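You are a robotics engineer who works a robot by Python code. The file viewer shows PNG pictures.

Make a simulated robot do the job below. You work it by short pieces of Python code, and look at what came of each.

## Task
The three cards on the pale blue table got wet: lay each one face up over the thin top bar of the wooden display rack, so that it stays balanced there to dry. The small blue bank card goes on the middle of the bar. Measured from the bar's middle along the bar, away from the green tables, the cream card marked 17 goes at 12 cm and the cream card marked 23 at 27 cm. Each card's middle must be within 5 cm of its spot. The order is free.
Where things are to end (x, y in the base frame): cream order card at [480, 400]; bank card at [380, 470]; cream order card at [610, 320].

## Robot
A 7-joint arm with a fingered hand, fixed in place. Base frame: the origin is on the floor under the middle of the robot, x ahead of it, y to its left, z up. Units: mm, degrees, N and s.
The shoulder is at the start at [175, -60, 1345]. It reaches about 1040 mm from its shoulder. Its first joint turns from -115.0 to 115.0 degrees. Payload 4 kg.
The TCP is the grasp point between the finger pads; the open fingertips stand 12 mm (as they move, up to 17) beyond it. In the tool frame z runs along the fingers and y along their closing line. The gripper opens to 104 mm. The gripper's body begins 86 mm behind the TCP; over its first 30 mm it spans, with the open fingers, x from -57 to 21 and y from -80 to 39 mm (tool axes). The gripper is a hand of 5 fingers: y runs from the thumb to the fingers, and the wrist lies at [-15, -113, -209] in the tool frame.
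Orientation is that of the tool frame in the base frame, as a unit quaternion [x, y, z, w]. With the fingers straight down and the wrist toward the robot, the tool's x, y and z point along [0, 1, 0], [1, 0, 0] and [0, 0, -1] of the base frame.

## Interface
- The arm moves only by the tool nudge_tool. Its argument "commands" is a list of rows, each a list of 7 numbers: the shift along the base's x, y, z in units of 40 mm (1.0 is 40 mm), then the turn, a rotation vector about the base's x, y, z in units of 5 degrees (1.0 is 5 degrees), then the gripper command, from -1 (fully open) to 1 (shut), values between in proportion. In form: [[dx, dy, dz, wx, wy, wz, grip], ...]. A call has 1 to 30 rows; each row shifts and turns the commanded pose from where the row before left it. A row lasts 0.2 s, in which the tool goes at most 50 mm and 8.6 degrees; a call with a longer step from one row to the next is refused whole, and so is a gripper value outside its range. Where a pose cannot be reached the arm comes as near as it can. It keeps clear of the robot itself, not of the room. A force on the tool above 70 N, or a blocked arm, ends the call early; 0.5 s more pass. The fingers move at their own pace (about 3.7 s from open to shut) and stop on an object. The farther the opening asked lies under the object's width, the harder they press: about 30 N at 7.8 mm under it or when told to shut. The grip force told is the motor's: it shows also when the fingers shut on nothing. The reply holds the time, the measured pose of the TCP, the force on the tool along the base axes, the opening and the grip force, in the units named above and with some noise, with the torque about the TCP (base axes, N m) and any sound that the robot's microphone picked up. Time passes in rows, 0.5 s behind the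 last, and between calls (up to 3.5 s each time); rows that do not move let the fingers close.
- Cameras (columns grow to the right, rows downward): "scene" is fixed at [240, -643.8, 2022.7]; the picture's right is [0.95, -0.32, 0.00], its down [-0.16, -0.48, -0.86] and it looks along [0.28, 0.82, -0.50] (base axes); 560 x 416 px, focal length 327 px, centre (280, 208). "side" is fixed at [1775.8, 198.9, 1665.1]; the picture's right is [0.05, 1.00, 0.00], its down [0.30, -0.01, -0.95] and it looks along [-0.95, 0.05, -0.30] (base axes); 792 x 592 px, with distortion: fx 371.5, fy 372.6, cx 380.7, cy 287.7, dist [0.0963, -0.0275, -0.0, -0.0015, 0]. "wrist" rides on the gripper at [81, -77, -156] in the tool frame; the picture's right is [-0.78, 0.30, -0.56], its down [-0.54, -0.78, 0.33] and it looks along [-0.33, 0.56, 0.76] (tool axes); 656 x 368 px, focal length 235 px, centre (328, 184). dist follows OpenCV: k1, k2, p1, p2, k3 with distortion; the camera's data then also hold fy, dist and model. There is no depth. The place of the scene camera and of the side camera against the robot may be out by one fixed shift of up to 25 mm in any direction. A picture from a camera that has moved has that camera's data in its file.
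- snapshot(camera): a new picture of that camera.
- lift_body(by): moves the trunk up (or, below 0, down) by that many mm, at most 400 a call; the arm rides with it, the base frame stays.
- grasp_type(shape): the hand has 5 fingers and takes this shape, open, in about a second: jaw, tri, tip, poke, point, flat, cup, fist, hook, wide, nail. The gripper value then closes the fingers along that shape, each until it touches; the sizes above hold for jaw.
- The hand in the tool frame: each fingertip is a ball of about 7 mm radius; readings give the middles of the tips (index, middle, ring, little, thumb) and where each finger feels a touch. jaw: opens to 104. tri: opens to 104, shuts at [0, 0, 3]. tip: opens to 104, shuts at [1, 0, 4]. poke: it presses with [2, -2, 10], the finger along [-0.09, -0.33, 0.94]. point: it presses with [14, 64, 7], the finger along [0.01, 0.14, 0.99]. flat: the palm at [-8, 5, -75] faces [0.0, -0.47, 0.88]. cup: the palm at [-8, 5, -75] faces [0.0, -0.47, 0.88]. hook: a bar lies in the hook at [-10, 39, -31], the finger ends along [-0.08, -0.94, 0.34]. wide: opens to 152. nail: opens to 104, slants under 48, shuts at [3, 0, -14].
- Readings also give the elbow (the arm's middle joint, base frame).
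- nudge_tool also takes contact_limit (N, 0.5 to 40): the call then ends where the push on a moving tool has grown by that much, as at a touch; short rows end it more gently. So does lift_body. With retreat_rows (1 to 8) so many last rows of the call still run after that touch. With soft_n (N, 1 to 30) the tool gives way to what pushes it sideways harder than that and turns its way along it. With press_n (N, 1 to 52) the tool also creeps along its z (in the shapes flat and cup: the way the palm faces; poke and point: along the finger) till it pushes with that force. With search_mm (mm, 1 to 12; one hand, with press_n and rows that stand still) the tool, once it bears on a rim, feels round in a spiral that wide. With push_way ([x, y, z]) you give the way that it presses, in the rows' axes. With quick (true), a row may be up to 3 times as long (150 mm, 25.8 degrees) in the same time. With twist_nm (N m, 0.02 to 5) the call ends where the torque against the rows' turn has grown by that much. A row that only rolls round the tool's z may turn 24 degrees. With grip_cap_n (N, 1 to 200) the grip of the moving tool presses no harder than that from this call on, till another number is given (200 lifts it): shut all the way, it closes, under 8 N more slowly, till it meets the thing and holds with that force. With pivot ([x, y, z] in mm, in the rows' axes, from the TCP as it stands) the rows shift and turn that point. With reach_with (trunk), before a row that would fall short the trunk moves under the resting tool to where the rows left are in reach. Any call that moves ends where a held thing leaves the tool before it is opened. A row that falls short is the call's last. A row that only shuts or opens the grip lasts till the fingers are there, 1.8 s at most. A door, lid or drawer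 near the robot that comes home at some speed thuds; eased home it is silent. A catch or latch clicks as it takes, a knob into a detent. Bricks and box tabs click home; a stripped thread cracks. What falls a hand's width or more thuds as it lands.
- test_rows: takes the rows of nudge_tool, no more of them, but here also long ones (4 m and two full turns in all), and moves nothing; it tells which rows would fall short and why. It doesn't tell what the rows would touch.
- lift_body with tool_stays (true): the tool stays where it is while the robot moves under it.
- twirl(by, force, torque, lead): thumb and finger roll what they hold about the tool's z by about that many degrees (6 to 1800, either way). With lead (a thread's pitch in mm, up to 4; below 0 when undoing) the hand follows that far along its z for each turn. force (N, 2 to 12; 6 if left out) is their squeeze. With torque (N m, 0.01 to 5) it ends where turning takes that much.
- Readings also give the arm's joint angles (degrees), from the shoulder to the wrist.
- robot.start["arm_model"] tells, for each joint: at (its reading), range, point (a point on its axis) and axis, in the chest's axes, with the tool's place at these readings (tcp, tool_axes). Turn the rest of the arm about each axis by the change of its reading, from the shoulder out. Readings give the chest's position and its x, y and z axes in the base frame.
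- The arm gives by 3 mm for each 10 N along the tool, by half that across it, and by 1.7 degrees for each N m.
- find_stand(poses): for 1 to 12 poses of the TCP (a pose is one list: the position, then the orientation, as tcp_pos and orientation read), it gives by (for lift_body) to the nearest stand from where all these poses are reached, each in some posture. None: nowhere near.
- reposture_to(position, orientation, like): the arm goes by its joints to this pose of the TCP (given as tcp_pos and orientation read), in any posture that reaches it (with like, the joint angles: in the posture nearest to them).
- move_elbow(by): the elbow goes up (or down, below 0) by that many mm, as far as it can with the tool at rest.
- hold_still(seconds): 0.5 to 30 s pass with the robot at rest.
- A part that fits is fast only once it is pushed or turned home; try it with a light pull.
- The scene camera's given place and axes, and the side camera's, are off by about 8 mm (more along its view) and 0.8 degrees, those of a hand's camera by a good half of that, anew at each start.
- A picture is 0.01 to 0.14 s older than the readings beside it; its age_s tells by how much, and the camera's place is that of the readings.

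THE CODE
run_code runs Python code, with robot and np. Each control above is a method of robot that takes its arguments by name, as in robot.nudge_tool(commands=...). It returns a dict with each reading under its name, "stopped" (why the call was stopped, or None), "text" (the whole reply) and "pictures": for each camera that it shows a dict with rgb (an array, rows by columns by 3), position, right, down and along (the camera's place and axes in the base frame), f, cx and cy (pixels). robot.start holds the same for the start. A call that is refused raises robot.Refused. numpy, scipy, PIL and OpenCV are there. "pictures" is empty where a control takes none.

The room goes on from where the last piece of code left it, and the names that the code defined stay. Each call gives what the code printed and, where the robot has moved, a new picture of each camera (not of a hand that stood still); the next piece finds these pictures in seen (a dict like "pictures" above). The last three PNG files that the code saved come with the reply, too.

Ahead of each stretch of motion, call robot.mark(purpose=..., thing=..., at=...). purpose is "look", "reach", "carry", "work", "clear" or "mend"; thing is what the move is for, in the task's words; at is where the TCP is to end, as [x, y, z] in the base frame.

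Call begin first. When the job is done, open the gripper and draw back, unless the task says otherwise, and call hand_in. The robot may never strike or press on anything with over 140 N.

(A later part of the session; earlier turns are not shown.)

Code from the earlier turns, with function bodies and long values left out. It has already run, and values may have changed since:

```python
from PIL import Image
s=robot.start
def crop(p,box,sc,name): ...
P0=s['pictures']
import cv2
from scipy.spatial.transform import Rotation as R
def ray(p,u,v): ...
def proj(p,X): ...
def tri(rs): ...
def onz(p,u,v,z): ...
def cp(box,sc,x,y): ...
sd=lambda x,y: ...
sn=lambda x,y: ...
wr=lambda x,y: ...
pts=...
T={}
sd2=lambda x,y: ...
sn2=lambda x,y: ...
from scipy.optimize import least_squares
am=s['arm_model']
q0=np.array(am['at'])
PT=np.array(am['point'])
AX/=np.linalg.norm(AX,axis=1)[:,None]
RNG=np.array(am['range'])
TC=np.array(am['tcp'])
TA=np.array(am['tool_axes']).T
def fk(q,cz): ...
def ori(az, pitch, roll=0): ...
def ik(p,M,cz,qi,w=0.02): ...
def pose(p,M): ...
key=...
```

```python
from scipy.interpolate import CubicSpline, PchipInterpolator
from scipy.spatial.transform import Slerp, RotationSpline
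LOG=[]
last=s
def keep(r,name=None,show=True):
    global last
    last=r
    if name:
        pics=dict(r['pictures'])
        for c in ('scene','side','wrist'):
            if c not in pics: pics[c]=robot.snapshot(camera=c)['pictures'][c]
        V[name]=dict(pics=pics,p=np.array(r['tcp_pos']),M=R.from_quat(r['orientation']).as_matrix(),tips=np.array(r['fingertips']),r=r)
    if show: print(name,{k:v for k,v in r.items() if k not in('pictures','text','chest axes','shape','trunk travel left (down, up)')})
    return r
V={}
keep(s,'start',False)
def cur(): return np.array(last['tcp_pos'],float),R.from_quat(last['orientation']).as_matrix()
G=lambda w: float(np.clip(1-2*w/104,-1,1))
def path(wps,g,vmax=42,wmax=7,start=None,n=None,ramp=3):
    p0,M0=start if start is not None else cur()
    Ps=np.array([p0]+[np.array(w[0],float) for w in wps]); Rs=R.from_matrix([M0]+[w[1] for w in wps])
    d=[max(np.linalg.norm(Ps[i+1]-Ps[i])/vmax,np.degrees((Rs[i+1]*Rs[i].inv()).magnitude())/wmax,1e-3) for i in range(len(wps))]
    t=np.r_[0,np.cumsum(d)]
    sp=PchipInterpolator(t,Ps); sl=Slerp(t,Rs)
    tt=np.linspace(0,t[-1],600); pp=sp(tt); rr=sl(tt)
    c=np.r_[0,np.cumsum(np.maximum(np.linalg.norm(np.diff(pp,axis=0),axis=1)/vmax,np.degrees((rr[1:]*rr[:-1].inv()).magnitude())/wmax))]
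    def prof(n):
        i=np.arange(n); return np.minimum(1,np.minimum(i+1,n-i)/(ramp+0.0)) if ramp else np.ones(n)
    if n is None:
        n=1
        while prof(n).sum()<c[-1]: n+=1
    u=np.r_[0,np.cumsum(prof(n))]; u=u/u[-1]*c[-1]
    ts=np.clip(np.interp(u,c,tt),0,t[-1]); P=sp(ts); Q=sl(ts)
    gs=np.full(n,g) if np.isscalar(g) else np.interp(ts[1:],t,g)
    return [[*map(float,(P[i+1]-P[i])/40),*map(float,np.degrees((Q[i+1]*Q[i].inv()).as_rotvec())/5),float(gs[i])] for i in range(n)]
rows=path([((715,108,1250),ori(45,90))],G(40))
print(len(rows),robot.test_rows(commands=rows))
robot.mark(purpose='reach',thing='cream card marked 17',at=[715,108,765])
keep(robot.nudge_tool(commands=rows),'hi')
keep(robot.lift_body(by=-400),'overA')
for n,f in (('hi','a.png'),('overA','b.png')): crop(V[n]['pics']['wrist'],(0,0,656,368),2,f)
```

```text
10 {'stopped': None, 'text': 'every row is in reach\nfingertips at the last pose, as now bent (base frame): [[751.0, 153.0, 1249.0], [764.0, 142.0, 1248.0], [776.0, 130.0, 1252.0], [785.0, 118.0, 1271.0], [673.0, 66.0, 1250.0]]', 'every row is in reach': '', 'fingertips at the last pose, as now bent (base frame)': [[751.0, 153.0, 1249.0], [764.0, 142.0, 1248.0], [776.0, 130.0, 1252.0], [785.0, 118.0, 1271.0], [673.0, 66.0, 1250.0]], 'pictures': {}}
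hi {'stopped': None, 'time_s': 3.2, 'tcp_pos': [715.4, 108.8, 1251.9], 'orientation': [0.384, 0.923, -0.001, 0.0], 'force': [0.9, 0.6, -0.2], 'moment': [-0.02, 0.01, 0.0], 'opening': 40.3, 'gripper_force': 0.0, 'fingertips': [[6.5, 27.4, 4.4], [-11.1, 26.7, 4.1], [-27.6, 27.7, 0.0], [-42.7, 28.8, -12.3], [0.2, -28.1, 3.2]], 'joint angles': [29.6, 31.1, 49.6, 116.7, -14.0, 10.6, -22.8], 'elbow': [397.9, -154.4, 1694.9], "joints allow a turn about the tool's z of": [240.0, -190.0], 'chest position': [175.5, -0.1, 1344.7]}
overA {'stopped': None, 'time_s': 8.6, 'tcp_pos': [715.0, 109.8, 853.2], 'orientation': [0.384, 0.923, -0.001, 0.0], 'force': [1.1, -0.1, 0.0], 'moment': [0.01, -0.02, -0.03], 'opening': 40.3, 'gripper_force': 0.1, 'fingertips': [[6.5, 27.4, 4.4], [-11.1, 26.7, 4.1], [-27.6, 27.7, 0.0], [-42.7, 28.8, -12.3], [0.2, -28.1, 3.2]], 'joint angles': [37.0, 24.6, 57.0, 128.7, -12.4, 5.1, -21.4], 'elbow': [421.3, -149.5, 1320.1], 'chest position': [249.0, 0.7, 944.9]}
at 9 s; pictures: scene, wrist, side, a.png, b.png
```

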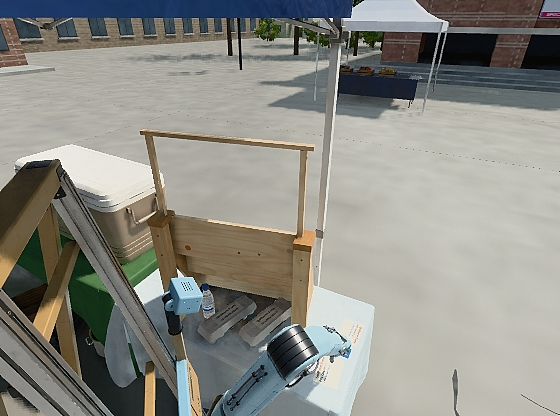

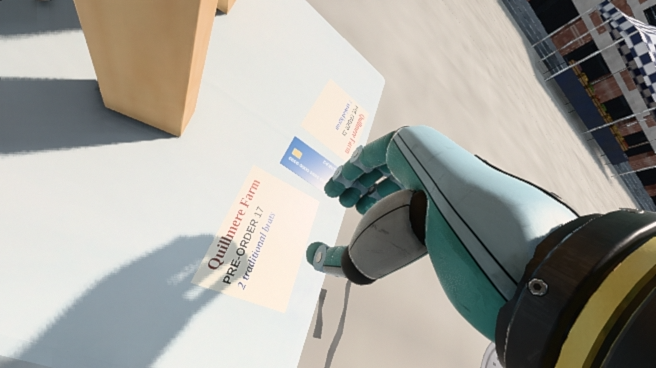

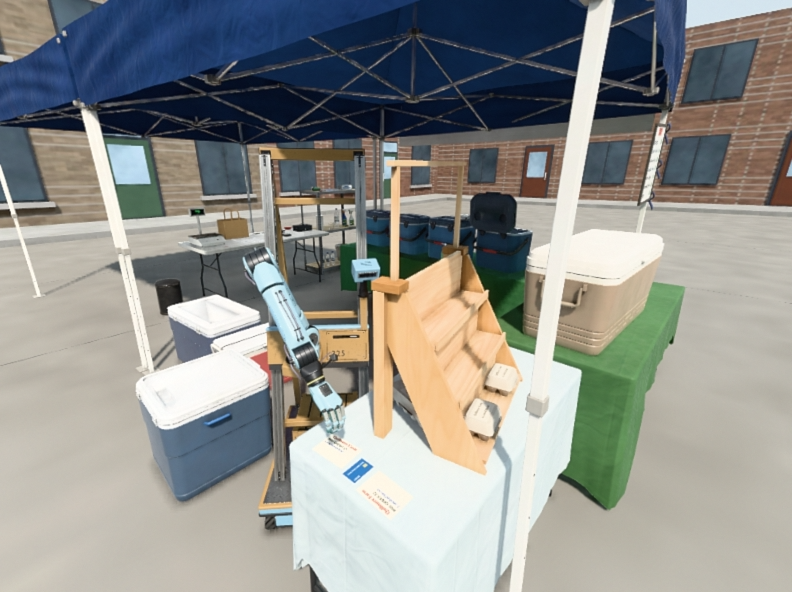

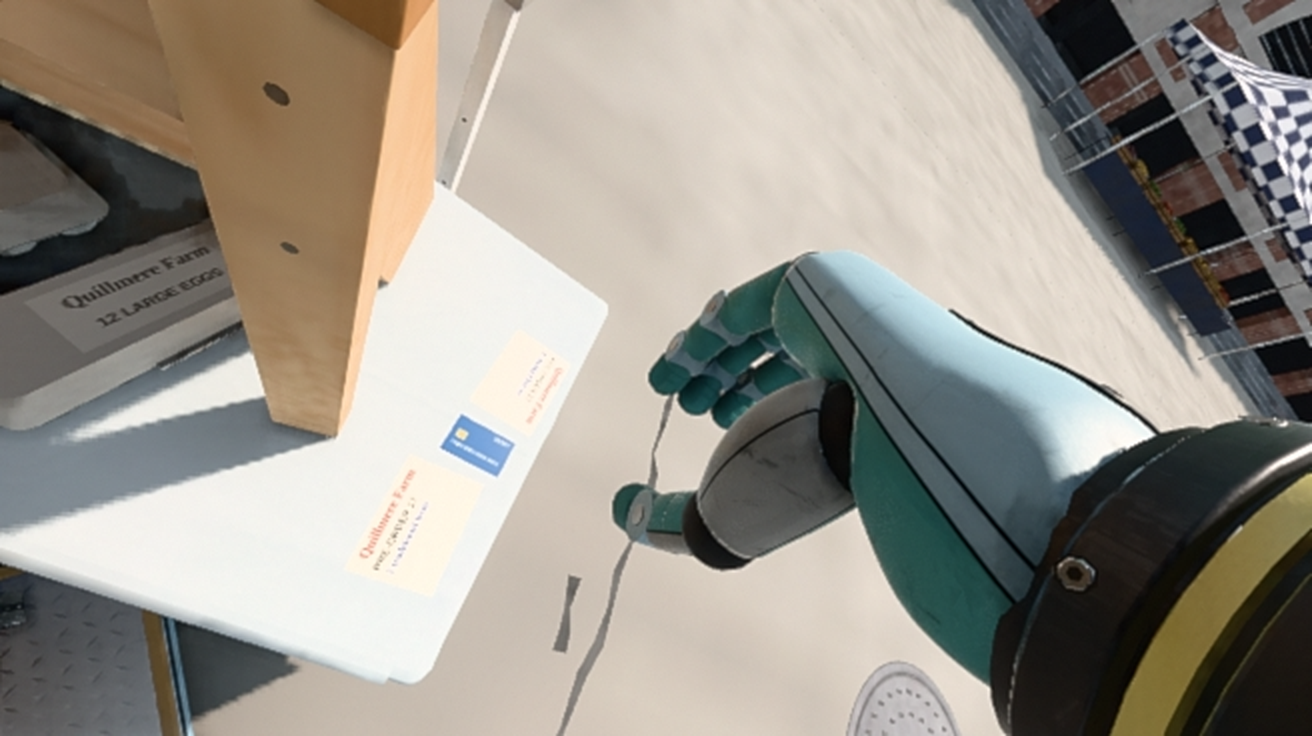

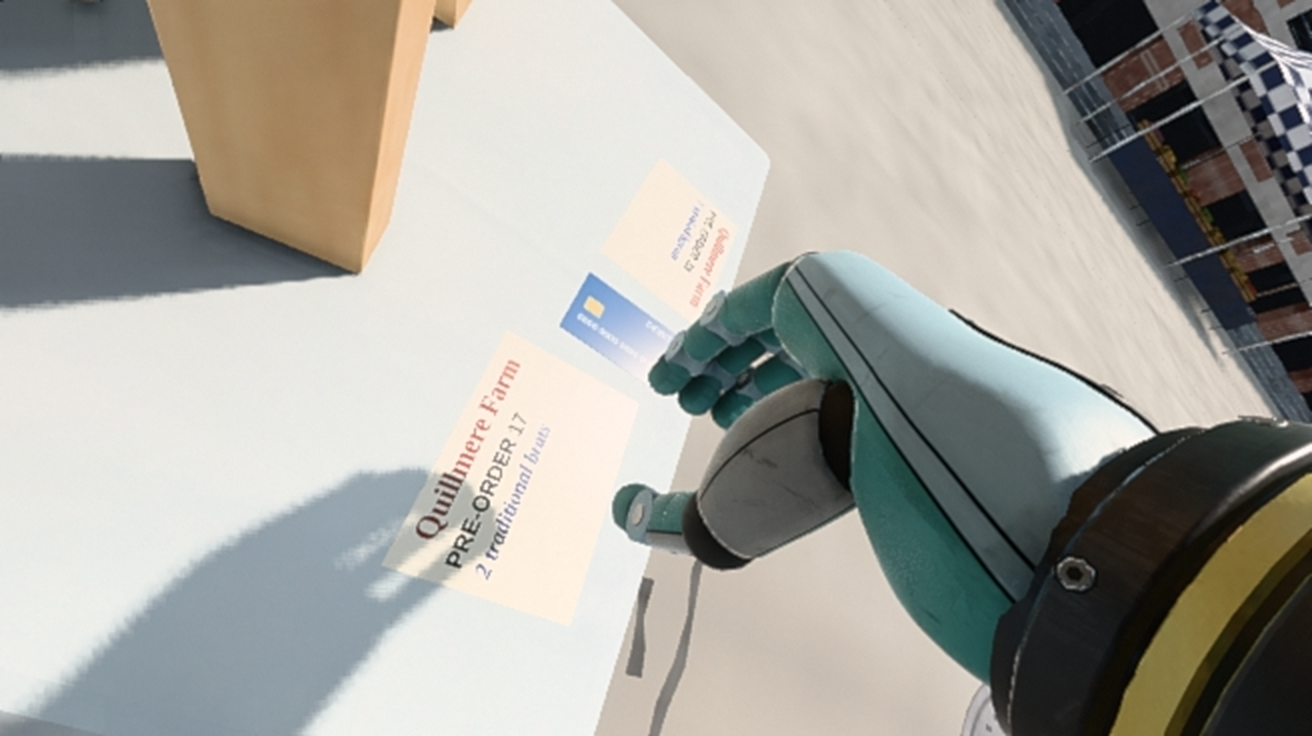

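```python
from scipy.ndimage import map_coordinates, gaussian_filter1d
from PIL import ImageDraw
def avg(name,cams=('scene','side','wrist'),n=6):
    for c in cams:
        ps=[robot.snapshot(camera=c)['pictures'][c] for _ in range(n)]
        p=dict(ps[0]); p['rgbf']=np.mean([q['rgb'].astype(float) for q in ps],0); p['rgb']=p['rgbf'].round().astype(np.uint8)
        for k in ('position','right','down','along'): p[k]=np.mean([q[k] for q in ps],0)
        V[name]['pics'][c]=p
avg('overA')
def edgepts(p,a,b,wv=(1,0,-1),h=3,m=(0.12,0.88),n=None,sign=0):
    I=p.get('rgbf',p['rgb'].astype(float))@np.array(wv,float)
    a=np.array(a,float);b=np.array(b,float);d=b-a;L=np.linalg.norm(d);d/=L;nn=np.array([-d[1],d[0]])
    o=np.arange(-h-2,h+2.01,0.1);out=[]
    for t in np.linspace(m[0],m[1],n or max(6,int(L/1.5))):
        c=a+d*L*t
        pr=np.mean([map_coordinates(I,[(c[1]+k*d[1])+o*nn[1],(c[0]+k*d[0])+o*nn[0]],order=1,mode='nearest') for k in(-1,0,1)],0)
        g=gaussian_filter1d(pr,6,order=1); g=np.abs(g) if sign==0 else g*sign
        g2=g.copy();g2[np.abs(o)>h]=-1e9;i=np.argmax(g2)
        w=np.clip(g-0.5*g[i],0,None)*(np.abs(o-o[i])<2)
        if w.sum()>0: out.append(c+nn*(w@o)/w.sum())
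    return np.array(out)
def fitline(P):
    l=cv2.fitLine(P.astype(np.float32),cv2.DIST_WELSCH,0.7,0.001,0.001).ravel().astype(float)
    n=np.array([-l[1],l[0]]); return np.r_[n,-n@l[2:]]
def quad(p,C,**k):
    C=np.array(C,float)
    for it in range(2):
        ls=[fitline(edgepts(p,C[i],C[(i+1)%4],**k)) for i in range(4)]
        X=[np.cross(ls[i-1],ls[i]) for i in range(4)]; C=np.array([x[:2]/x[2] for x in X])
    return C
OBS=[] # (view,cam,point,u,v,sigma)
def addq(view,cam,g,C,sig=0.4,**k):
    Q=quad(V[view]['pics'][cam],C,**k); print(view,cam,g,np.abs(Q-np.array(C)).max().round(1))
    for i in range(4): OBS.append((view,cam,g+str(i+1),*Q[i],sig))
for g in 'bAB':
    addq('start','side',g,[pts[g+str(i)][0] for i in(1,2,3,4)],h=1.5)
    addq('start','scene',g,[pts[g+str(i)][1] for i in(1,2,3,4)],h=1.2)
    for i in (3,4): OBS.append(('start','wrist',g+str(i),*pts[g+str(i)][2],0.8))
h2=lambda L:[(x/2-.5,y/2-.5) for x,y in L]
addq('hi','wrist','A',h2([(346,569),(414,455),(481,483),(434,598)]),h=1.5)
addq('hi','wrist','b',h2([(440,448),(462,413),(516,443),(497,477)]),h=1.5)
addq('hi','wrist','B',h2([(471,398),(520,329),(573,361),(530,437)]),h=1.5)
addq('overA','wrist','A',h2([(383,564),(507,330),(639,402),(571,627)]),h=2)
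for k,uv in zip(['b1','b2','B1','B2','leg1','leg2'],h2([(559,325),(590,272),(601,249),(662,157),(359,274),(210,213)])): OBS.append(('overA','wrist',k,*uv,0.7))
for k,uv in zip(['leg1','leg2'],h2([(336,437),(272,420)])): OBS.append(('hi','wrist',k,*uv,0.7))
def show(view,cam,box,sc,name,P=(),L=(),circ=()):
    p=V[view]['pics'][cam]
    im=Image.fromarray(p['rgb']).crop(box); im=im.resize((int(im.width*sc),int(im.height*sc)),Image.BICUBIC); d=ImageDraw.Draw(im)
    f=lambda X:(proj(p,X)+0.5-np.array(box[:2]))*sc
    for X in P:
        u,v=f(X)[0]; d.line([u-5,v,u+5,v],fill='red'); d.line([u,v-5,u,v+5],fill='red')
    for l in L: d.line([tuple(x) for x in f(np.array(l))],fill='red')
    for X,r in circ:
        w=X-p['position'];w/=np.linalg.norm(w);a=np.cross(w,[.1,.2,1]);a/=np.linalg.norm(a);b=np.cross(w,a)
        d.line([tuple(x) for x in f(np.array([X+r*(a*np.cos(t)+b*np.sin(t)) for t in np.linspace(0,6.284,40)]))],fill='red')
    im.save(name)
tipsw=lambda n: V[n]['p']+V[n]['tips']@V[n]['M'].T
show('overA','wrist',(290,150,410,290),7,'a.png',circ=[(t,7) for t in tipsw('overA')])
show('overA','side',(300,380,370,450),12,'b.png',circ=[(t,7) for t in tipsw('overA')])
show('start','scene',(410,260,490,320),12,'c.png',circ=[(t,7) for t in tipsw('start')])
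```

```text
start side b 0.3
start scene b 1.3
start side A 2.3
start scene A 4.6
start side B 1.8
start scene B 2.7
hi wrist A 2.0
hi wrist b 0.8
hi wrist B 3.1
overA wrist A 1.2
at 9 s; pictures: a.png, b.png, c.png
```

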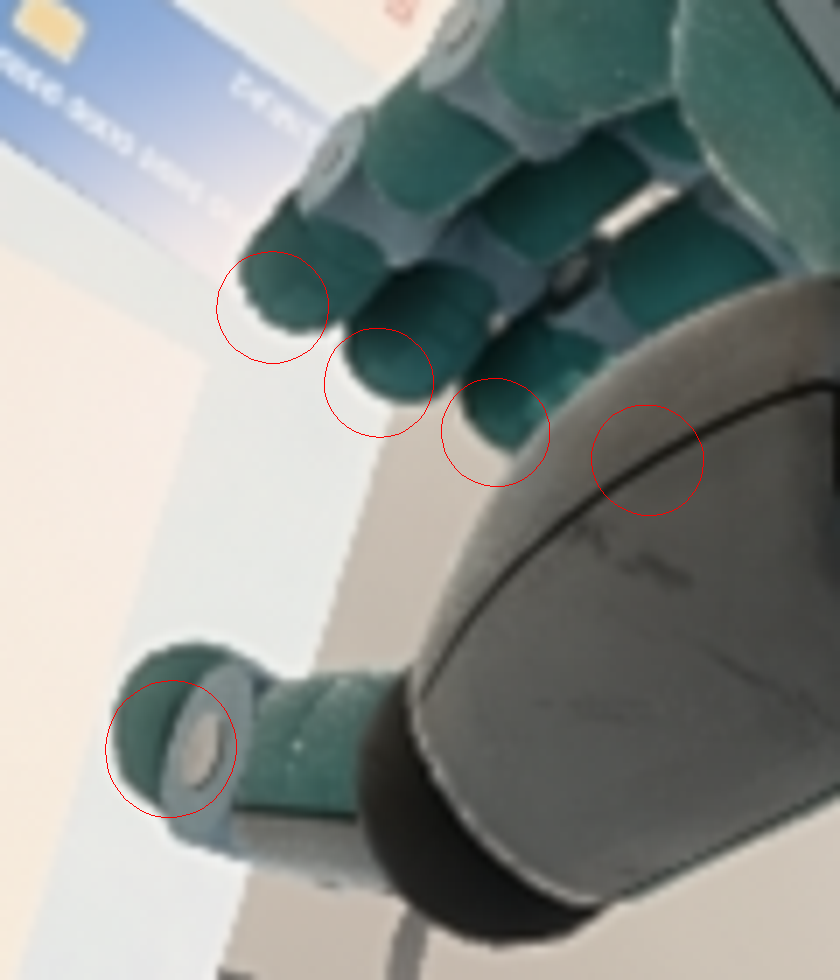

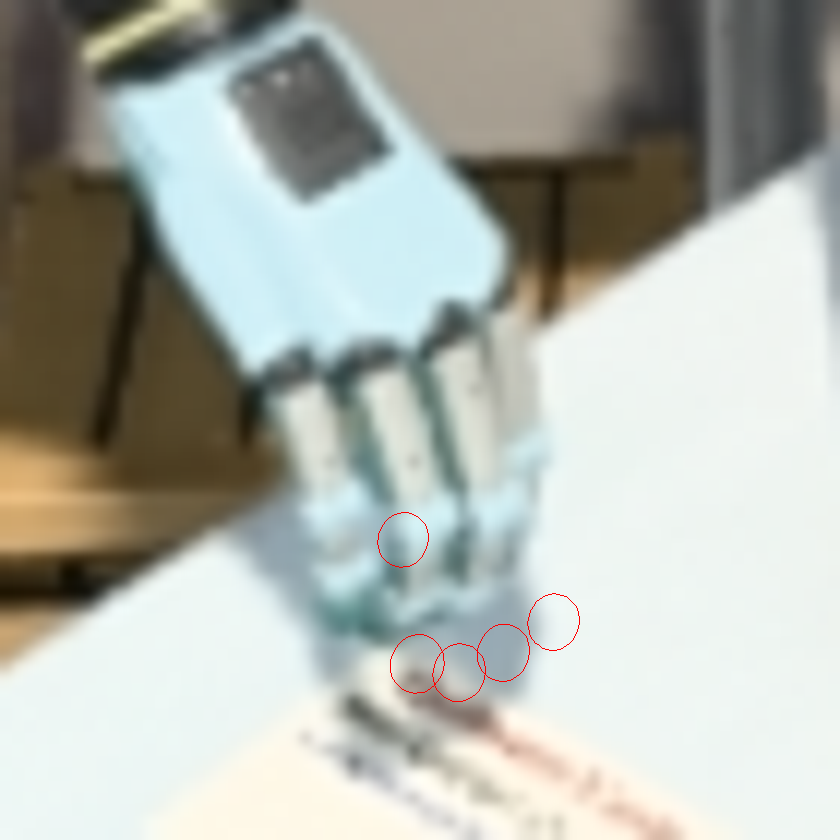

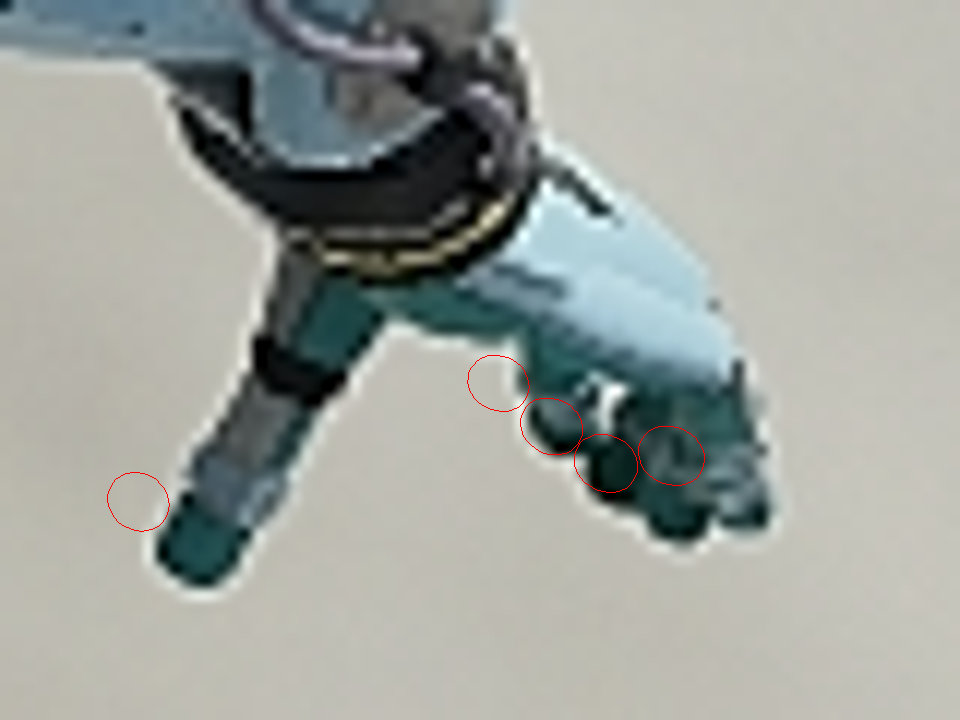

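```python
show('start','side',(180,285,250,355),12,'a.png',circ=[(t,7) for t in tipsw('start')])
u=proj(V['hi']['pics']['side'],V['hi']['p'])[0].astype(int); print(u)
show('hi','side',(u[0]-40,u[1]-45,u[0]+30,u[1]+25),12,'b.png',circ=[(t,7) for t in tipsw('hi')])
show('start','wrist',(275,135,405,330),5,'c.png',circ=[(t,7) for t in tipsw('start')])
for n in V:
    p=V[n]['pics']['wrist'];M=V[n]['M']
    print(n,M.T@(p['position']-V[n]['p']),(M.T@np.c_[p['right'],p['down'],p['along']]*1000).ravel())
print(robot.snapshot(camera='wrist').keys())
```

```text
[334 314]
start [  80.   -77.5 -157.1] [-775.5 -536.7 -332.3  298.2 -775.5  556.6 -556.5  332.5  761.4]
hi [  81.3  -78.8 -156.2] [-776.  -536.  -332.5  297.4 -775.9  556.5 -556.2  332.9  761.4]
overA [  79.6  -80.9 -154.8] [-776.2 -535.7 -332.3  297.1 -775.7  556.8 -556.1  333.5  761.3]
dict_keys(['stopped', 'text', 'taken', 'pictures'])
at 9 s; pictures: a.png, b.png, c.png
```

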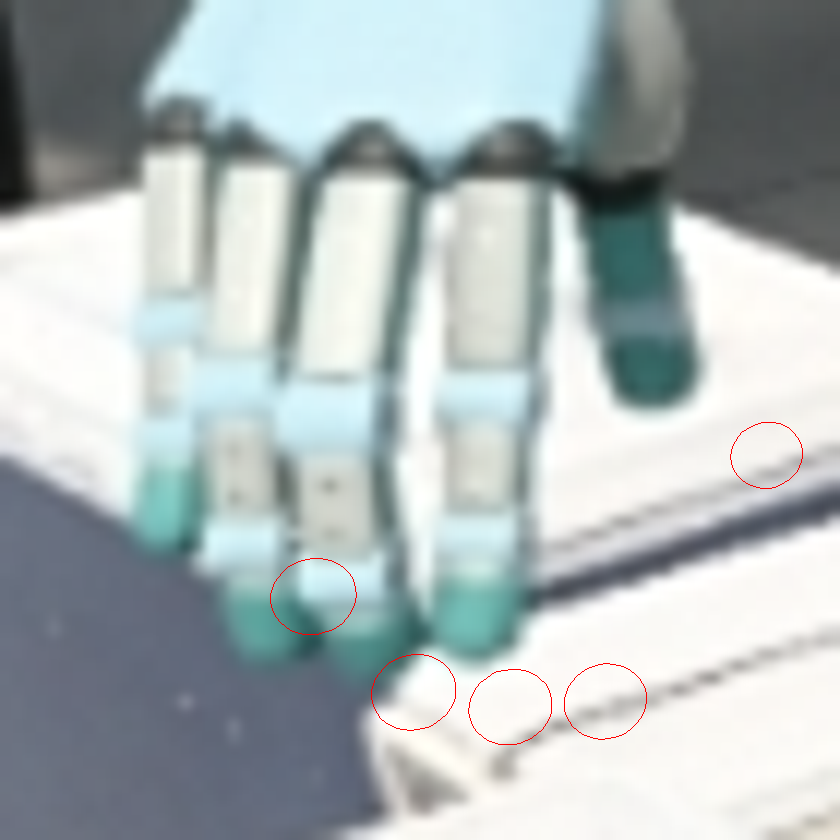

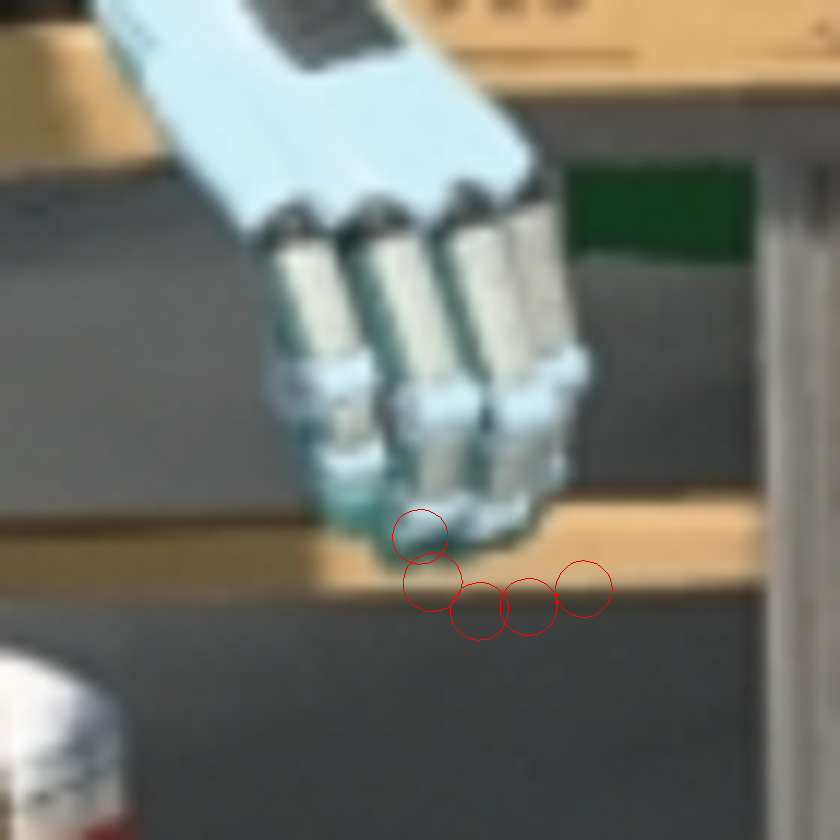

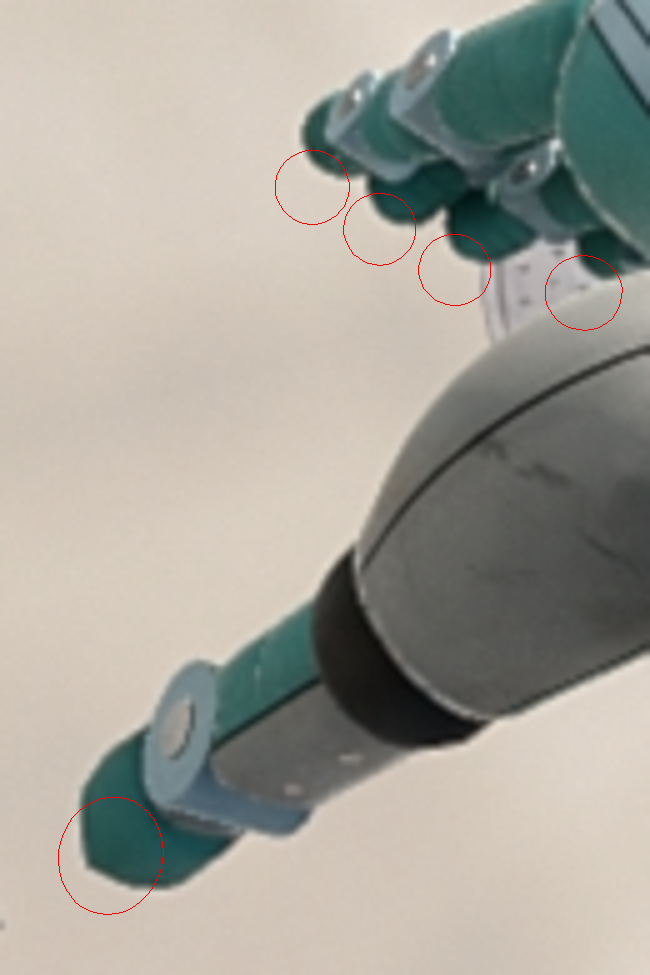

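```python
for i in range(3):
    r_=robot.snapshot(camera='wrist'); print(r_['text'],r_['pictures']['wrist']['position'])
print(seen['wrist']['position'])
OBS=[o for o in OBS if not(o[2][0] in 'AB' and (o[1]!='wrist' or o[0]=='hi'))]
for g in 'AB':
    for i in '1234':
        OBS.append(('start','side',g+i,*pts[g+i][0],0.7)); OBS.append(('start','scene',g+i,*pts[g+i][1],0.7))
for i,uv in enumerate(h2([(346,569),(414,455),(481,483),(434,598)])): OBS.append(('hi','wrist','A%d'%(i+1),*uv,0.8))
for i,uv in enumerate(h2([(471,398),(520,329),(573,361),(530,437)])): OBS.append(('hi','wrist','B%d'%(i+1),*uv,0.8))
TIP=[]
def addt(view,cam,box,sc,d,sig):
    for i,xy in d.items(): TIP.append((view,cam,i,*cp(box,sc,*xy),sig))
addt('overA','wrist',(290,150),7,{0:(299,273),1:(403,344),2:(520,396),4:(186,720)},1.0)
addt('start','wrist',(275,135),5,{0:(342,135),1:(408,185),2:(483,224),3:(610,247),4:(140,826)},1.2)
addt('start','scene',(410,260),12,{4:(196,552),0:(553,425),1:(612,470),2:(678,512),3:(743,505)},0.6)
addt('start','side',(180,285),12,{0:(475,620),1:(370,635),2:(268,622),3:(165,520),4:(655,372)},0.7)
addt('hi','side',(294,269),12,{3:(355,505),2:(408,538)},1.0)
addt('overA','side',(300,380),12,{2:(345,608)},1.0)
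def corr(p,x):
    q=dict(p);A=np.c_[p['right'],p['down'],p['along']]
    q['position']=np.array(p['position'])+A@x[:3]
    B=A@R.from_rotvec(np.radians(x[3:6])).as_matrix(); q['right'],q['down'],q['along']=B.T
    return q
CAL={'scene':np.zeros(6),'side':np.zeros(6),'wrist':np.zeros(6)}; SH=np.zeros(3); PTS={}; DV={}
def cam(view,c,cal=None,sh=None,dv=None):
    cal=cal or CAL; sh=SH if sh is None else sh; dv=DV if dv is None else dv
    q=corr(V[view]['pics'][c],cal[c])
    if c!='wrist': q['position']=q['position']+sh
    elif view in dv: q=corr(q,dv[view])
    return q
EXTRA=[]
def ba(verbose=True):
    global CAL,SH,DV
    names=sorted({o[2] for o in OBS}); views=sorted({o[0] for o in OBS if o[1]=='wrist'})
    for n in names:
        if n not in PTS:
            rs=[ray(cam(o[0],o[1]),o[3],o[4]) for o in OBS if o[2]==n]
            PTS[n]=tri(rs)[0] if len(rs)>1 else rs[0][0]+200*rs[0][1]
    x0=np.r_[CAL['scene'],CAL['side'],CAL['wrist'],SH,np.zeros(6*len(views)),np.ravel([PTS[n] for n in names])]
    def un(x):
        k=21+6*len(views)
        return {'scene':x[:6],'side':x[6:12],'wrist':x[12:18]},x[18:21],dict(zip(views,x[21:k].reshape(-1,6))),dict(zip(names,x[k:].reshape(-1,3)))
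    def f(x):
        cal,sh,dv,P=un(x);cs={}
        def C(v,c):
            if (v,c) not in cs: cs[v,c]=cam(v,c,cal,sh,dv)
            return cs[v,c]
        r=[(proj(C(v,c),P[n])[0]-(u,w))/sg for v,c,n,u,w,sg in OBS]
        r+=[(proj(C(v,c),tipsw(v)[i])[0]-(u,w))/sg for v,c,i,u,w,sg in TIP]
        r+=[cal['scene']/[5,5,8,.5,.5,.5],cal['side']/[5,5,8,.5,.5,.5],cal['wrist']/[3,3,4,.3,.3,.3],sh/12]+[d/[.7,.7,.7,.06,.06,.06] for d in dv.values()]
        zs=np.array([P[g+i][2] for g in 'bAB' for i in '1234']); r.append((zs-zs.mean())/0.5)
        for e in EXTRA: r.append(np.atleast_1d(e(P,C)))
        return np.concatenate(r)
    sol=least_squares(f,x0,loss='soft_l1',f_scale=2)
    CAL,SH,DV,P=un(sol.x);PTS.update(P)
    if verbose:
        print('rms',np.sqrt(np.mean(sol.fun**2)).round(2),{k:np.round(v,2).tolist() for k,v in CAL.items()},SH)
        e=np.linalg.norm(sol.fun[:2*(len(OBS)+len(TIP))].reshape(-1,2),axis=1)
        print([(o[:3],round(float(x),1)) for o,x in zip(OBS+TIP,e) if x>2.3])
    return sol
sol=ba()
for k,v in PTS.items(): print(k,v)
for g in 'bAB':
    print(g,np.mean([PTS[g+i] for i in '1234'],0),np.array([np.linalg.norm(PTS[g+str(i+1)]-PTS[g+str((i+1)%4+1)]) for i in range(4)]),np.degrees(np.arctan2(*(PTS[g+'2']+PTS[g+'3']-PTS[g+'1']-PTS[g+'4'])[1::-1])))
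crop(V['hi']['pics']['wrist'],(0,240,260,368),5,'a.png')
crop(V['overA']['pics']['scene'],(150,300,390,416),5,'b.png')
```

```text
taken [ 601.6  109.5 1008.1]
taken [ 601.6  109.5 1008.1]
taken [ 601.6  109.5 1008.1]
[ 601.6  109.5 1008.1]
rms 0.67 {'scene': [0.29, -0.29, 4.01, 0.51, 0.13, -0.23], 'side': [0.29, 0.28, 6.06, -0.79, 0.46, 0.18], 'wrist': [-1.59, 5.11, 5.25, -0.26, -0.47, 0.05]} [-7.7 10.5 -8.8]
[(('overA', 'side', 2), 3.3)]
A1 [624.5  99.4 739.2]
A2 [716.2 204.4 739.2]
A3 [791.1 139.2 739.3]
A4 [699.3  33.8 739.1]
B1 [805.4 258.1 739.2]
B2 [908.4 351.1 739. ]
B3 [976.7 280.8 739.2]
B4 [872.7 184.7 739.2]
b1 [751.2 203.3 739.2]
b2 [788.  240.  739.2]
b3 [848.8 180.8 739. ]
b4 [810.8 143.2 739.1]
leg1 [646.6 247.2 737.5]
leg2 [592.7 283.4 736.2]
b [799.7 191.8 739.1] [52.  84.9 53.5 84.6] 44.882770198224996
A [707.8 119.2 739.2] [139.4  99.3 139.8  99.5] 48.90590518891614
B [890.8 268.7 739.2] [138.9  98.1 141.6  99.6] 42.40206069480236
at 9 s; pictures: a.png, b.png
```

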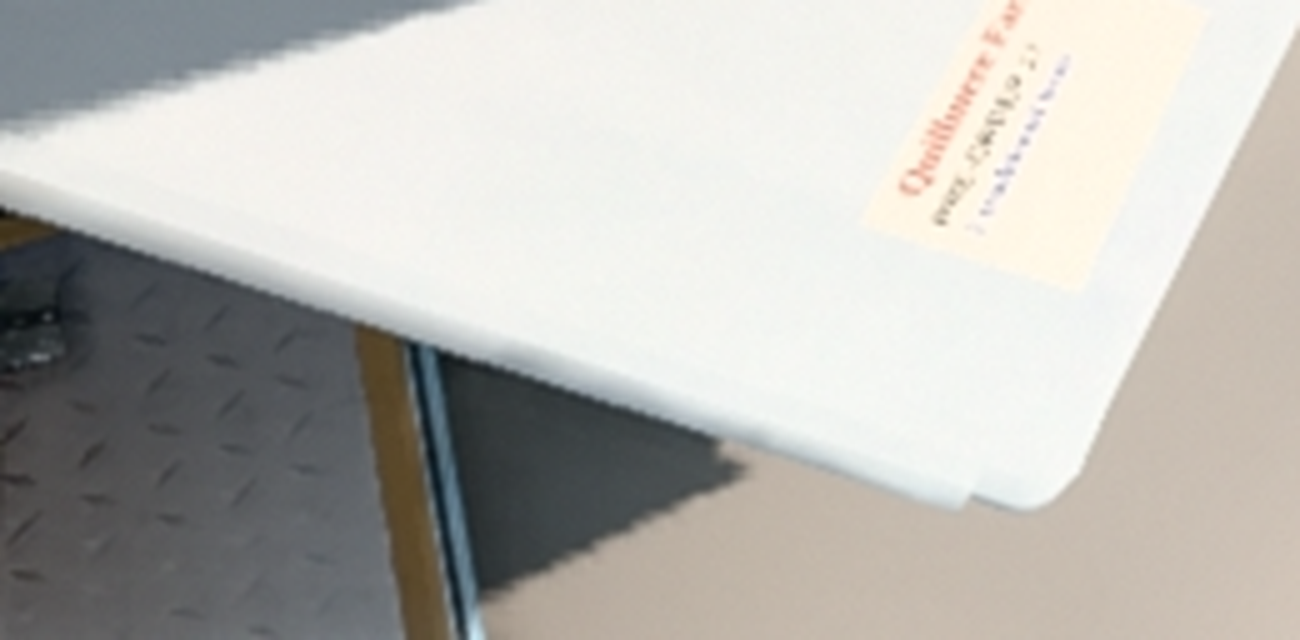

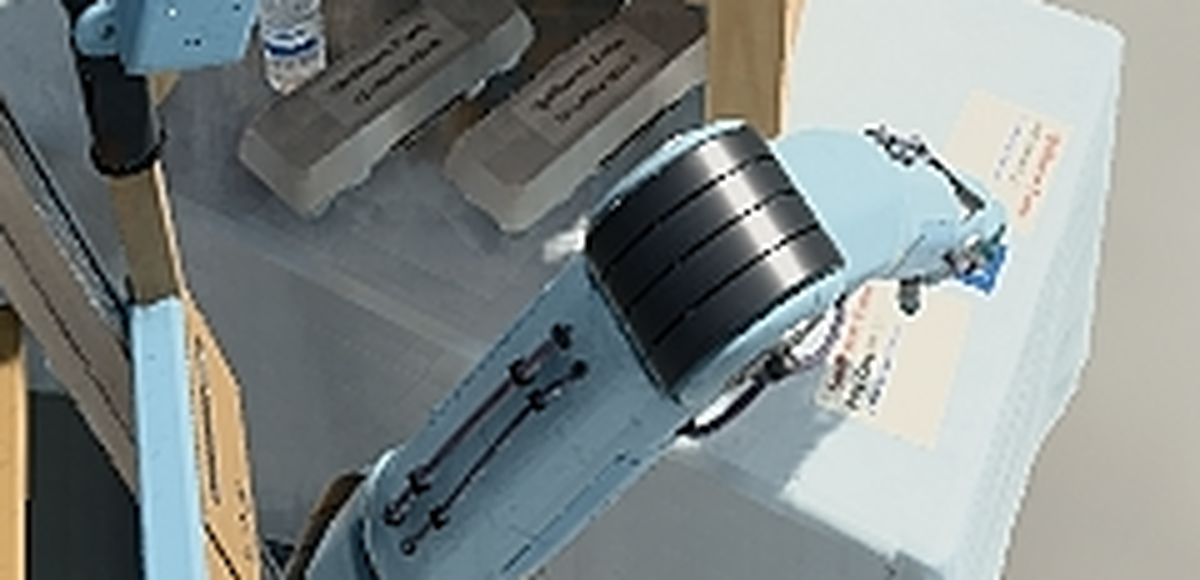

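```python
ZT=739
c=cam('hi','wrist'); f5=lambda x,y:cp((0,240),5,x,y)
U=np.array([1,1,0])/2**.5; W=np.array([1,-1,0])/2**.5
for n,xy in dict(skirt0=(0,207),skirt1=(440,352),skirt2=(945,510),top0=(0,168),top1=(500,340),top2=(985,468),e2c=(1000,503),e1a=(1088,455),e1b=(1295,45)).items():
    X=onz(c,*f5(*xy),ZT-5); print(n,X,(X@U).round(1),(X@W).round(1))
c=cam('overA','wrist')
for xy in h2([(595,735),(645,548),(740,262),(769,165),(0,712),(100,735)]):
    X=onz(c,*xy,ZT-3); print(X,(X@U).round(1),(X@W).round(1))
c=cam('overA','scene')
for xy in [(190,205),(490,350),(700,445),(900,548)]:
    X=onz(c,*cp((150,300),5,*xy),ZT-1); print('scene',X,(X@U).round(1),(X@W).round(1))
for k in PTS: print(k,(PTS[k]@U).round(1),(PTS[k]@W).round(1))
def longrows(wps,g=0,start=None):
    p,M=start or cur(); rows=[]
    for P,Q in wps:
        P=np.array(P,float); rows.append([*map(float,(P-p)/40),*map(float,np.degrees(R.from_matrix(Q@M.T).as_rotvec())/5),g]); p,M=P,Q
    return rows
def test(wps): print(robot.test_rows(commands=longrows(wps))['text'].split('fingertips at')[0])
test([((712,123,750),ori(49,90)),((620,30,750),ori(45,90)),((600,10,775),ori(45,85)),((565,-25,770),ori(45,60)),((555,-35,750),ori(45,30)),((555,-35,739),ori(45,0)),((575,-15,739),ori(45,0)),((575,-15,800),ori(45,0)),((600,-60,900),ori(35,0)),((760,-40,1000),ori(25,0)),((780,20,1300),ori(25,0)),((650,130,1620),ori(40,0)),((520,250,1730),ori(57,0)),((450,355,1690),ori(57,0))])
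test([((712,123,750),ori(49,90)),((760,70,750),ori(45,90)),((780,40,775),ori(55,85)),((800,15,770),ori(75,60)),((800,10,750),ori(95,30)),((795,20,739),ori(110,0)),((780,50,739),ori(110,0)),((780,50,800),ori(110,0)),((760,40,1000),ori(80,0)),((750,60,1300),ori(60,0)),((650,130,1620),ori(57,0)),((520,250,1730),ori(57,0)),((450,355,1690),ori(57,0))])
```

```text
skirt0 [397.  205.8 734. ] 426.2 135.2
skirt1 [491.2 109.4 734. ] 424.7 270.0
skirt2 [629.3 -27.9 734. ] 425.3 464.7
top0 [398.  218.8 734. ] 436.1 126.7
top1 [507.3 105.9 734. ] 433.6 283.8
top2 [646.7 -19.9 734. ] 443.2 471.3
e2c [648.9 -36.2 734. ] 433.3 484.4
e1a [685.8 -35.8 734. ] 459.6 510.3
e1b [831.  107.1 734. ] 663.4 511.9
[696.4 -20.4 736. ] 478.0 506.9
[760.2  50.8 736. ] 573.5 501.6
[959.  243.2 736. ] 850.1 506.2
[1077.3  363.2  736. ] 1018.6 504.9
[517.3  99.5 736. ] 436.1 295.4
[536.5  80.4 736. ] 436.2 322.6
scene [157.2 457.6 738. ] 434.7 -212.4
scene [384.4 229.9 738. ] 434.4 109.2
scene [524.2  96.7 738. ] 439.0 302.3
scene [640.5 -26.5 738. ] 434.2 471.6
A1 511.9 371.3
A2 651.0 361.9
A3 657.9 461.0
A4 518.4 470.6
B1 752.0 387.0
B2 890.7 394.1
B3 889.2 492.1
B4 747.7 486.5
b1 674.9 387.5
b2 726.9 387.5
b3 728.0 472.3
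b4 674.6 472.1
leg1 632.1 282.4
leg2 619.5 218.7
would fall short: row 2, 3, 4, 5, 6, 7, 8, 9, 10, 11 (row 2: joint 4 at its end (1 is at the shoulder); short by 12.0 mm and 0.0 degrees; another posture of the arm reaches the last pose; with reach_with the robot looks for a place from which the rows are in reach)

every row is in reach
at 9 s; pictures: scene, wrist, side
```

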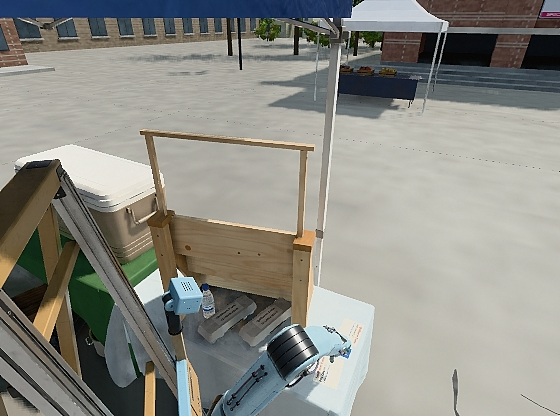

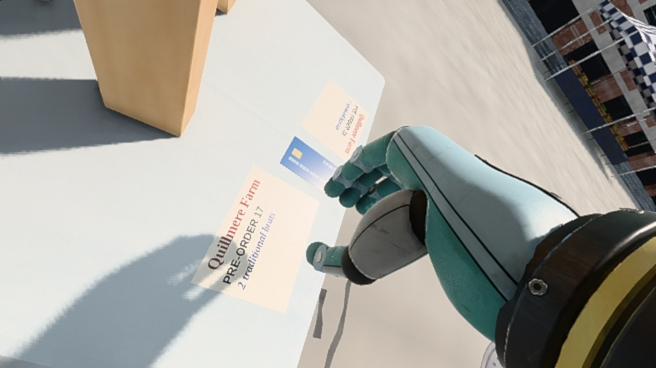

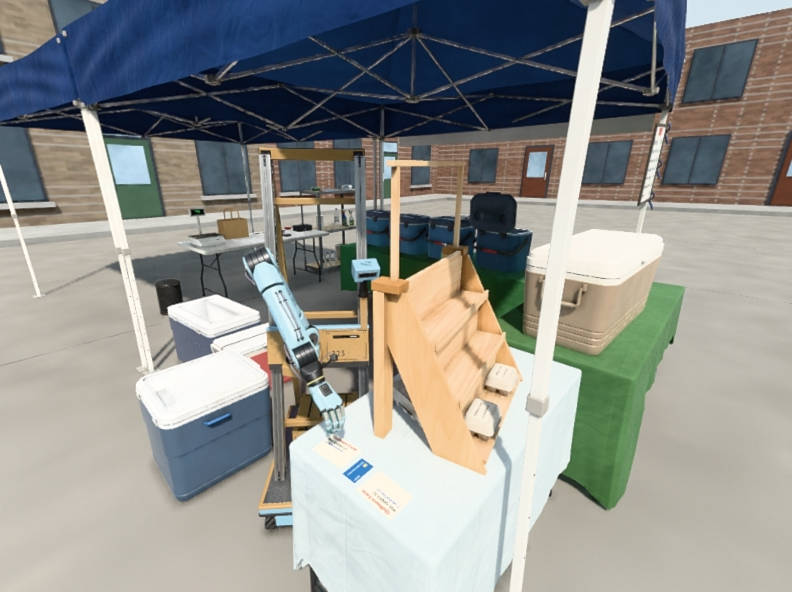

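```python
def fk(q,cz):
    Rm=np.eye(3);t=np.zeros(3);ps=[]
    for i in range(7):
        ps.append(Rm@PT[i]+t)
        Ri=cv2.Rodrigues(AX[i]*np.radians(q[i]-q0[i]))[0]
        t=Rm@(PT[i]-Ri@PT[i])+t; Rm=Rm@Ri
    c=np.array([175.6+(1344.7-cz)*0.1836,0.3,cz])
    return Rm@TC+t+c, Rm@TA, np.array(ps)+c
def jac(q,cz):
    P,Q,_=fk(q,cz);J=np.zeros((6,7))
    for i in range(7):
        d=q.copy();d[i]+=.01;P2,Q2,_=fk(d,cz);J[:,i]=np.r_[P2-P,R.from_matrix(Q2@np.linalg.inv(Q)).as_rotvec()*300]/.01
    return J
def follow(q,wps,cz,n=12):
    q=np.array(q,float);out=[];p,M,_=fk(q,cz)
    for P,Q in wps:
        sl=Slerp([0,1],R.from_matrix([M,Q]))
        for t in np.linspace(0,1,n+1)[1:]:
            for it in range(3):
                a,B,_=fk(q,cz);e=np.r_[p+(np.array(P)-p)*t-a,R.from_matrix(sl(t).as_matrix()@B.T).as_rotvec()*300]
                J=jac(q,cz);q=q+J.T@np.linalg.solve(J@J.T+1e-2*np.eye(6),e)
        out.append(q.copy());p,M=np.array(P,float),Q
    return out
uw=lambda u,w,z: u*U+w*W+np.array([0,0,z])
def dtable(X):
    return np.linalg.norm([max(434-X@U,0),max(X@W-506,0),max(X[2]-739,0)])
def clear(q,cz):
    ps=fk(q,cz)[2]; L=[ps[1],ps[3],ps[4],ps[5],ps[6]]
    return round(min(dtable(a+(b-a)*t) for a,b in zip(L[:-1],L[1:]) for t in np.linspace(0,1,20)))
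print(follow(q0,[((715,108,1250),ori(45,90))],1344.7),V['hi']['r']['joint angles'])
qn=np.array(last['joint angles']); print(fk(qn,945)[0],fk(qn,945)[2][3])
for az in (100,110,120):
  for u in (530,580):
    wps=[(uw(588,416,750),ori(49,90)),(uw(u+10,482,750),ori(az,90)),(uw(u,510,775),ori(az,75)),(uw(u-10,545,760),ori(az,45)),(uw(u-10,545,745),ori(az,20)),(uw(u,525,739),ori(az,0)),(uw(u,525,900),ori(az-15,0)),((750,60,1300),ori(60,0)),((650,130,1620),ori(57,0)),((450,355,1690),ori(57,0))]
    print('az',az,'u',u)
    for q in follow(qn,wps,945)[1:]: print('   ',q,fk(q,945)[2][3],clear(q,945))
```

```text
[array([ 29.9,  31.8,  49.7, 116.5, -15.1,  10.5, -22.4])] [29.6, 31.1, 49.6, 116.7, -14.0, 10.6, -22.8]
[713.6 109.6 855.6] [ 424.3 -150.4 1322.2]
az 100 u 530
    [ 49.7  66.4  72.2 113.  -36.1  43.6 -66.6] [ 531.3 -334.5 1104.3] 170
    [ 57.7  77.4  79.3 107.8 -28.7  52.  -76.9] [ 502.7 -389.4 1030.9] 194
    [ 62.9 100.2  84.1  95.2 -17.3  66.4 -91.8] [ 473.  -411.9  866.7] 194
    [ 62.7 116.4  86.8  86.9  -7.6  76.1 -98.9] [ 456.8 -377.7  755.2] 186
    [  60.5  128.5   89.1   83.5    0.4   81.1 -102.9] [ 445.8 -328.2  681.3] 153
    [  68.9  124.    96.1  107.3    4.4   51.6 -101.3] [ 412.6 -375.2  712.5] 158
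    [ 54.5  93.2 131.1 118.2  18.4  -7.3 -94.6] [ 519.1 -387.4  948.5] 365
    [ 62.2  46.5 139.3  86.9  42.   -6.  -82. ] [ 404.1 -300.7 1259.5] 365
    [ 60.7  18.2 149.4  76.3  53.6 -24.5 -79.4] [ 313.8 -136.1 1359.2] 365
az 100 u 580
    [ 42.8  67.3  70.9 106.2 -35.   44.5 -65.9] [ 564.1 -300.7 1097.1] 170
    [ 50.9  77.7  78.6 101.7 -28.1  51.8 -76.1] [ 540.3 -357.5 1028.2] 194
    [ 56.3 100.4  85.2  89.9 -17.1  65.2 -91.5] [ 512.  -383.6  865.8] 194
    [ 55.6 116.6  89.4  81.5  -7.4  75.1 -99.3] [ 494.9 -349.4  755.6] 186
    [  52.3  128.3   93.2   77.5    0.8   80.6 -103.9] [ 484.  -299.   684.6] 153
    [  61.1  124.2   99.2  102.4    3.9   50.2 -102.6] [ 453.6 -350.6  712.9] 157
    [ 54.5  93.1 131.  118.2  17.6  -7.2 -93.8] [ 518.8 -387.7  949. ] 365
    [ 62.3  46.4 139.3  86.9  41.2  -5.9 -81.1] [ 403.4 -300.7 1259.9] 365
    [ 61.8  18.  149.9  76.3  53.5 -24.2 -78.8] [ 311.4 -136.1 1359.5] 365
az 110 u 530
    [ 48.1  69.4  74.  109.6 -36.4  52.  -73.9] [ 543.9 -331.7 1084.7] 171
    [ 54.3  78.9  79.9 102.8 -27.9  61.7 -83.3] [ 523.1 -375.2 1020.9] 198
    [ 57.2  98.5  83.3  88.1 -15.   77.4 -95.3] [ 507.7 -389.8  878.3] 205
    [ 56.1 112.9  85.5  79.3  -4.1  87.  -99.5] [ 498.  -360.5  778.3] 198
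    [  53.9  123.8   87.5   76.6    4.8   90.8 -101.3] [ 487.1 -319.8  708.5] 164
    [  64.2  118.3   94.2  100.7   10.1   62.2 -100.5] [ 446.7 -379.5  747.5] 171
    [  53.9   93.8  131.7  118.2   24.3   -7.6 -101.1] [ 522.  -385.1  944.3] 365
    [ 61.1  47.2 139.8  86.9  48.5  -6.9 -89.7] [ 410.4 -300.9 1256.1] 365
    [ 52.4  19.9 146.   76.3  53.8 -27.4 -84.3] [ 334.1 -135.1 1355.6] 365
az 110 u 580
    [ 41.3  70.4  72.9 102.5 -35.5  53.1 -73.5] [ 575.8 -296.8 1077.1] 171
    [ 47.6  79.4  79.3  96.3 -27.4  61.9 -82.7] [ 558.7 -341.4 1016.8] 198
    [ 50.6  98.9  84.4  82.  -14.7  77.  -95. ] [ 544.1 -357.2  876.7] 205
    [ 48.9 113.   88.   72.9  -3.9  86.8 -99.7] [ 534.1 -326.8  778.8] 198
    [  45.7  123.6   91.4   69.6    5.2   91.  -101.8] [ 523.4 -284.7  711.9] 164
    [  56.9  118.6   97.1   95.4    9.5   61.2 -101.2] [ 486.  -351.4  747.5] 171
    [ 54.   93.7 131.6 118.2  22.9  -7.5 -99.6] [ 521.3 -385.6  945.3] 365
    [ 61.4  47.  139.7  86.9  47.   -6.6 -87.9] [ 408.8 -300.9 1257. ] 365
    [ 54.3  19.5 146.7  76.3  53.8 -26.7 -83.2] [ 329.3 -135.5 1356.5] 365
az 120 u 530
    [ 46.   71.7  75.4 106.4 -36.8  60.  -81. ] [ 557.  -324.4 1069.5] 171
    [ 50.6  79.7  80.   98.1 -27.6  70.8 -89.3] [ 543.6 -357.6 1014.6] 200
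    [ 51.4  97.   82.2  81.2 -13.6  88.1 -98.5] [ 540.7 -363.   888.7] 212
    [ 49.4 109.9  83.8  71.8  -1.5  97.9 -99.8] [ 536.4 -335.2  797.4] 206
    [ 47.3 119.9  85.5  69.7   8.6 100.6 -99.1] [ 525.3 -301.5  731.9] 171
    [ 59.2 113.1  91.7  94.2  14.9  72.9 -99. ] [ 481.9 -374.3  780.5] 183
    [  53.3   94.5  132.5  118.2   30.9   -8.1 -108.2] [ 525.4 -382.   939.3] 365
    [ 59.2  48.4 140.7  86.9  55.8  -8.5 -99. ] [ 420.9 -300.8 1250.5] 365
    [ 43.7  22.1 143.2  76.3  53.3 -30.9 -89.5] [ 357.9 -131.6 1350.5] 365
az 120 u 580
    [ 39.3  72.7  74.4  98.9 -36.   61.3 -80.8] [ 587.7 -288.1 1061.6] 171
    [ 43.9  80.4  79.5  91.1 -27.2  71.4 -88.9] [ 577.2 -321.5 1009.4] 200
    [ 44.6  97.5  83.4  74.1 -13.3  88.5 -98.2] [ 574.7 -325.6  886.1] 212
    [ 41.9 110.2  86.5  64.   -1.2  98.7 -99.6] [ 570.  -294.9  797.3] 206
    [ 39.  119.8  89.5  61.3   9.1 101.7 -99. ] [ 559.  -259.4  734.7] 171
    [ 52.  113.6  94.7  88.3  14.   72.3 -99.1] [ 519.  -342.1  778.9] 183
    [  53.5   94.3  132.2  118.2   28.5   -7.9 -105.7] [ 524.2 -383.2  941.1] 365
    [ 60.   47.9 140.3  86.9  53.2  -7.8 -95.6] [ 416.6 -300.9 1252.8] 365
    [ 46.7  21.3 144.1  76.3  53.6 -29.6 -87.7] [ 349.4 -133.2 1352.4] 365
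at 9 s; pictures: none, as the robot has not moved
```

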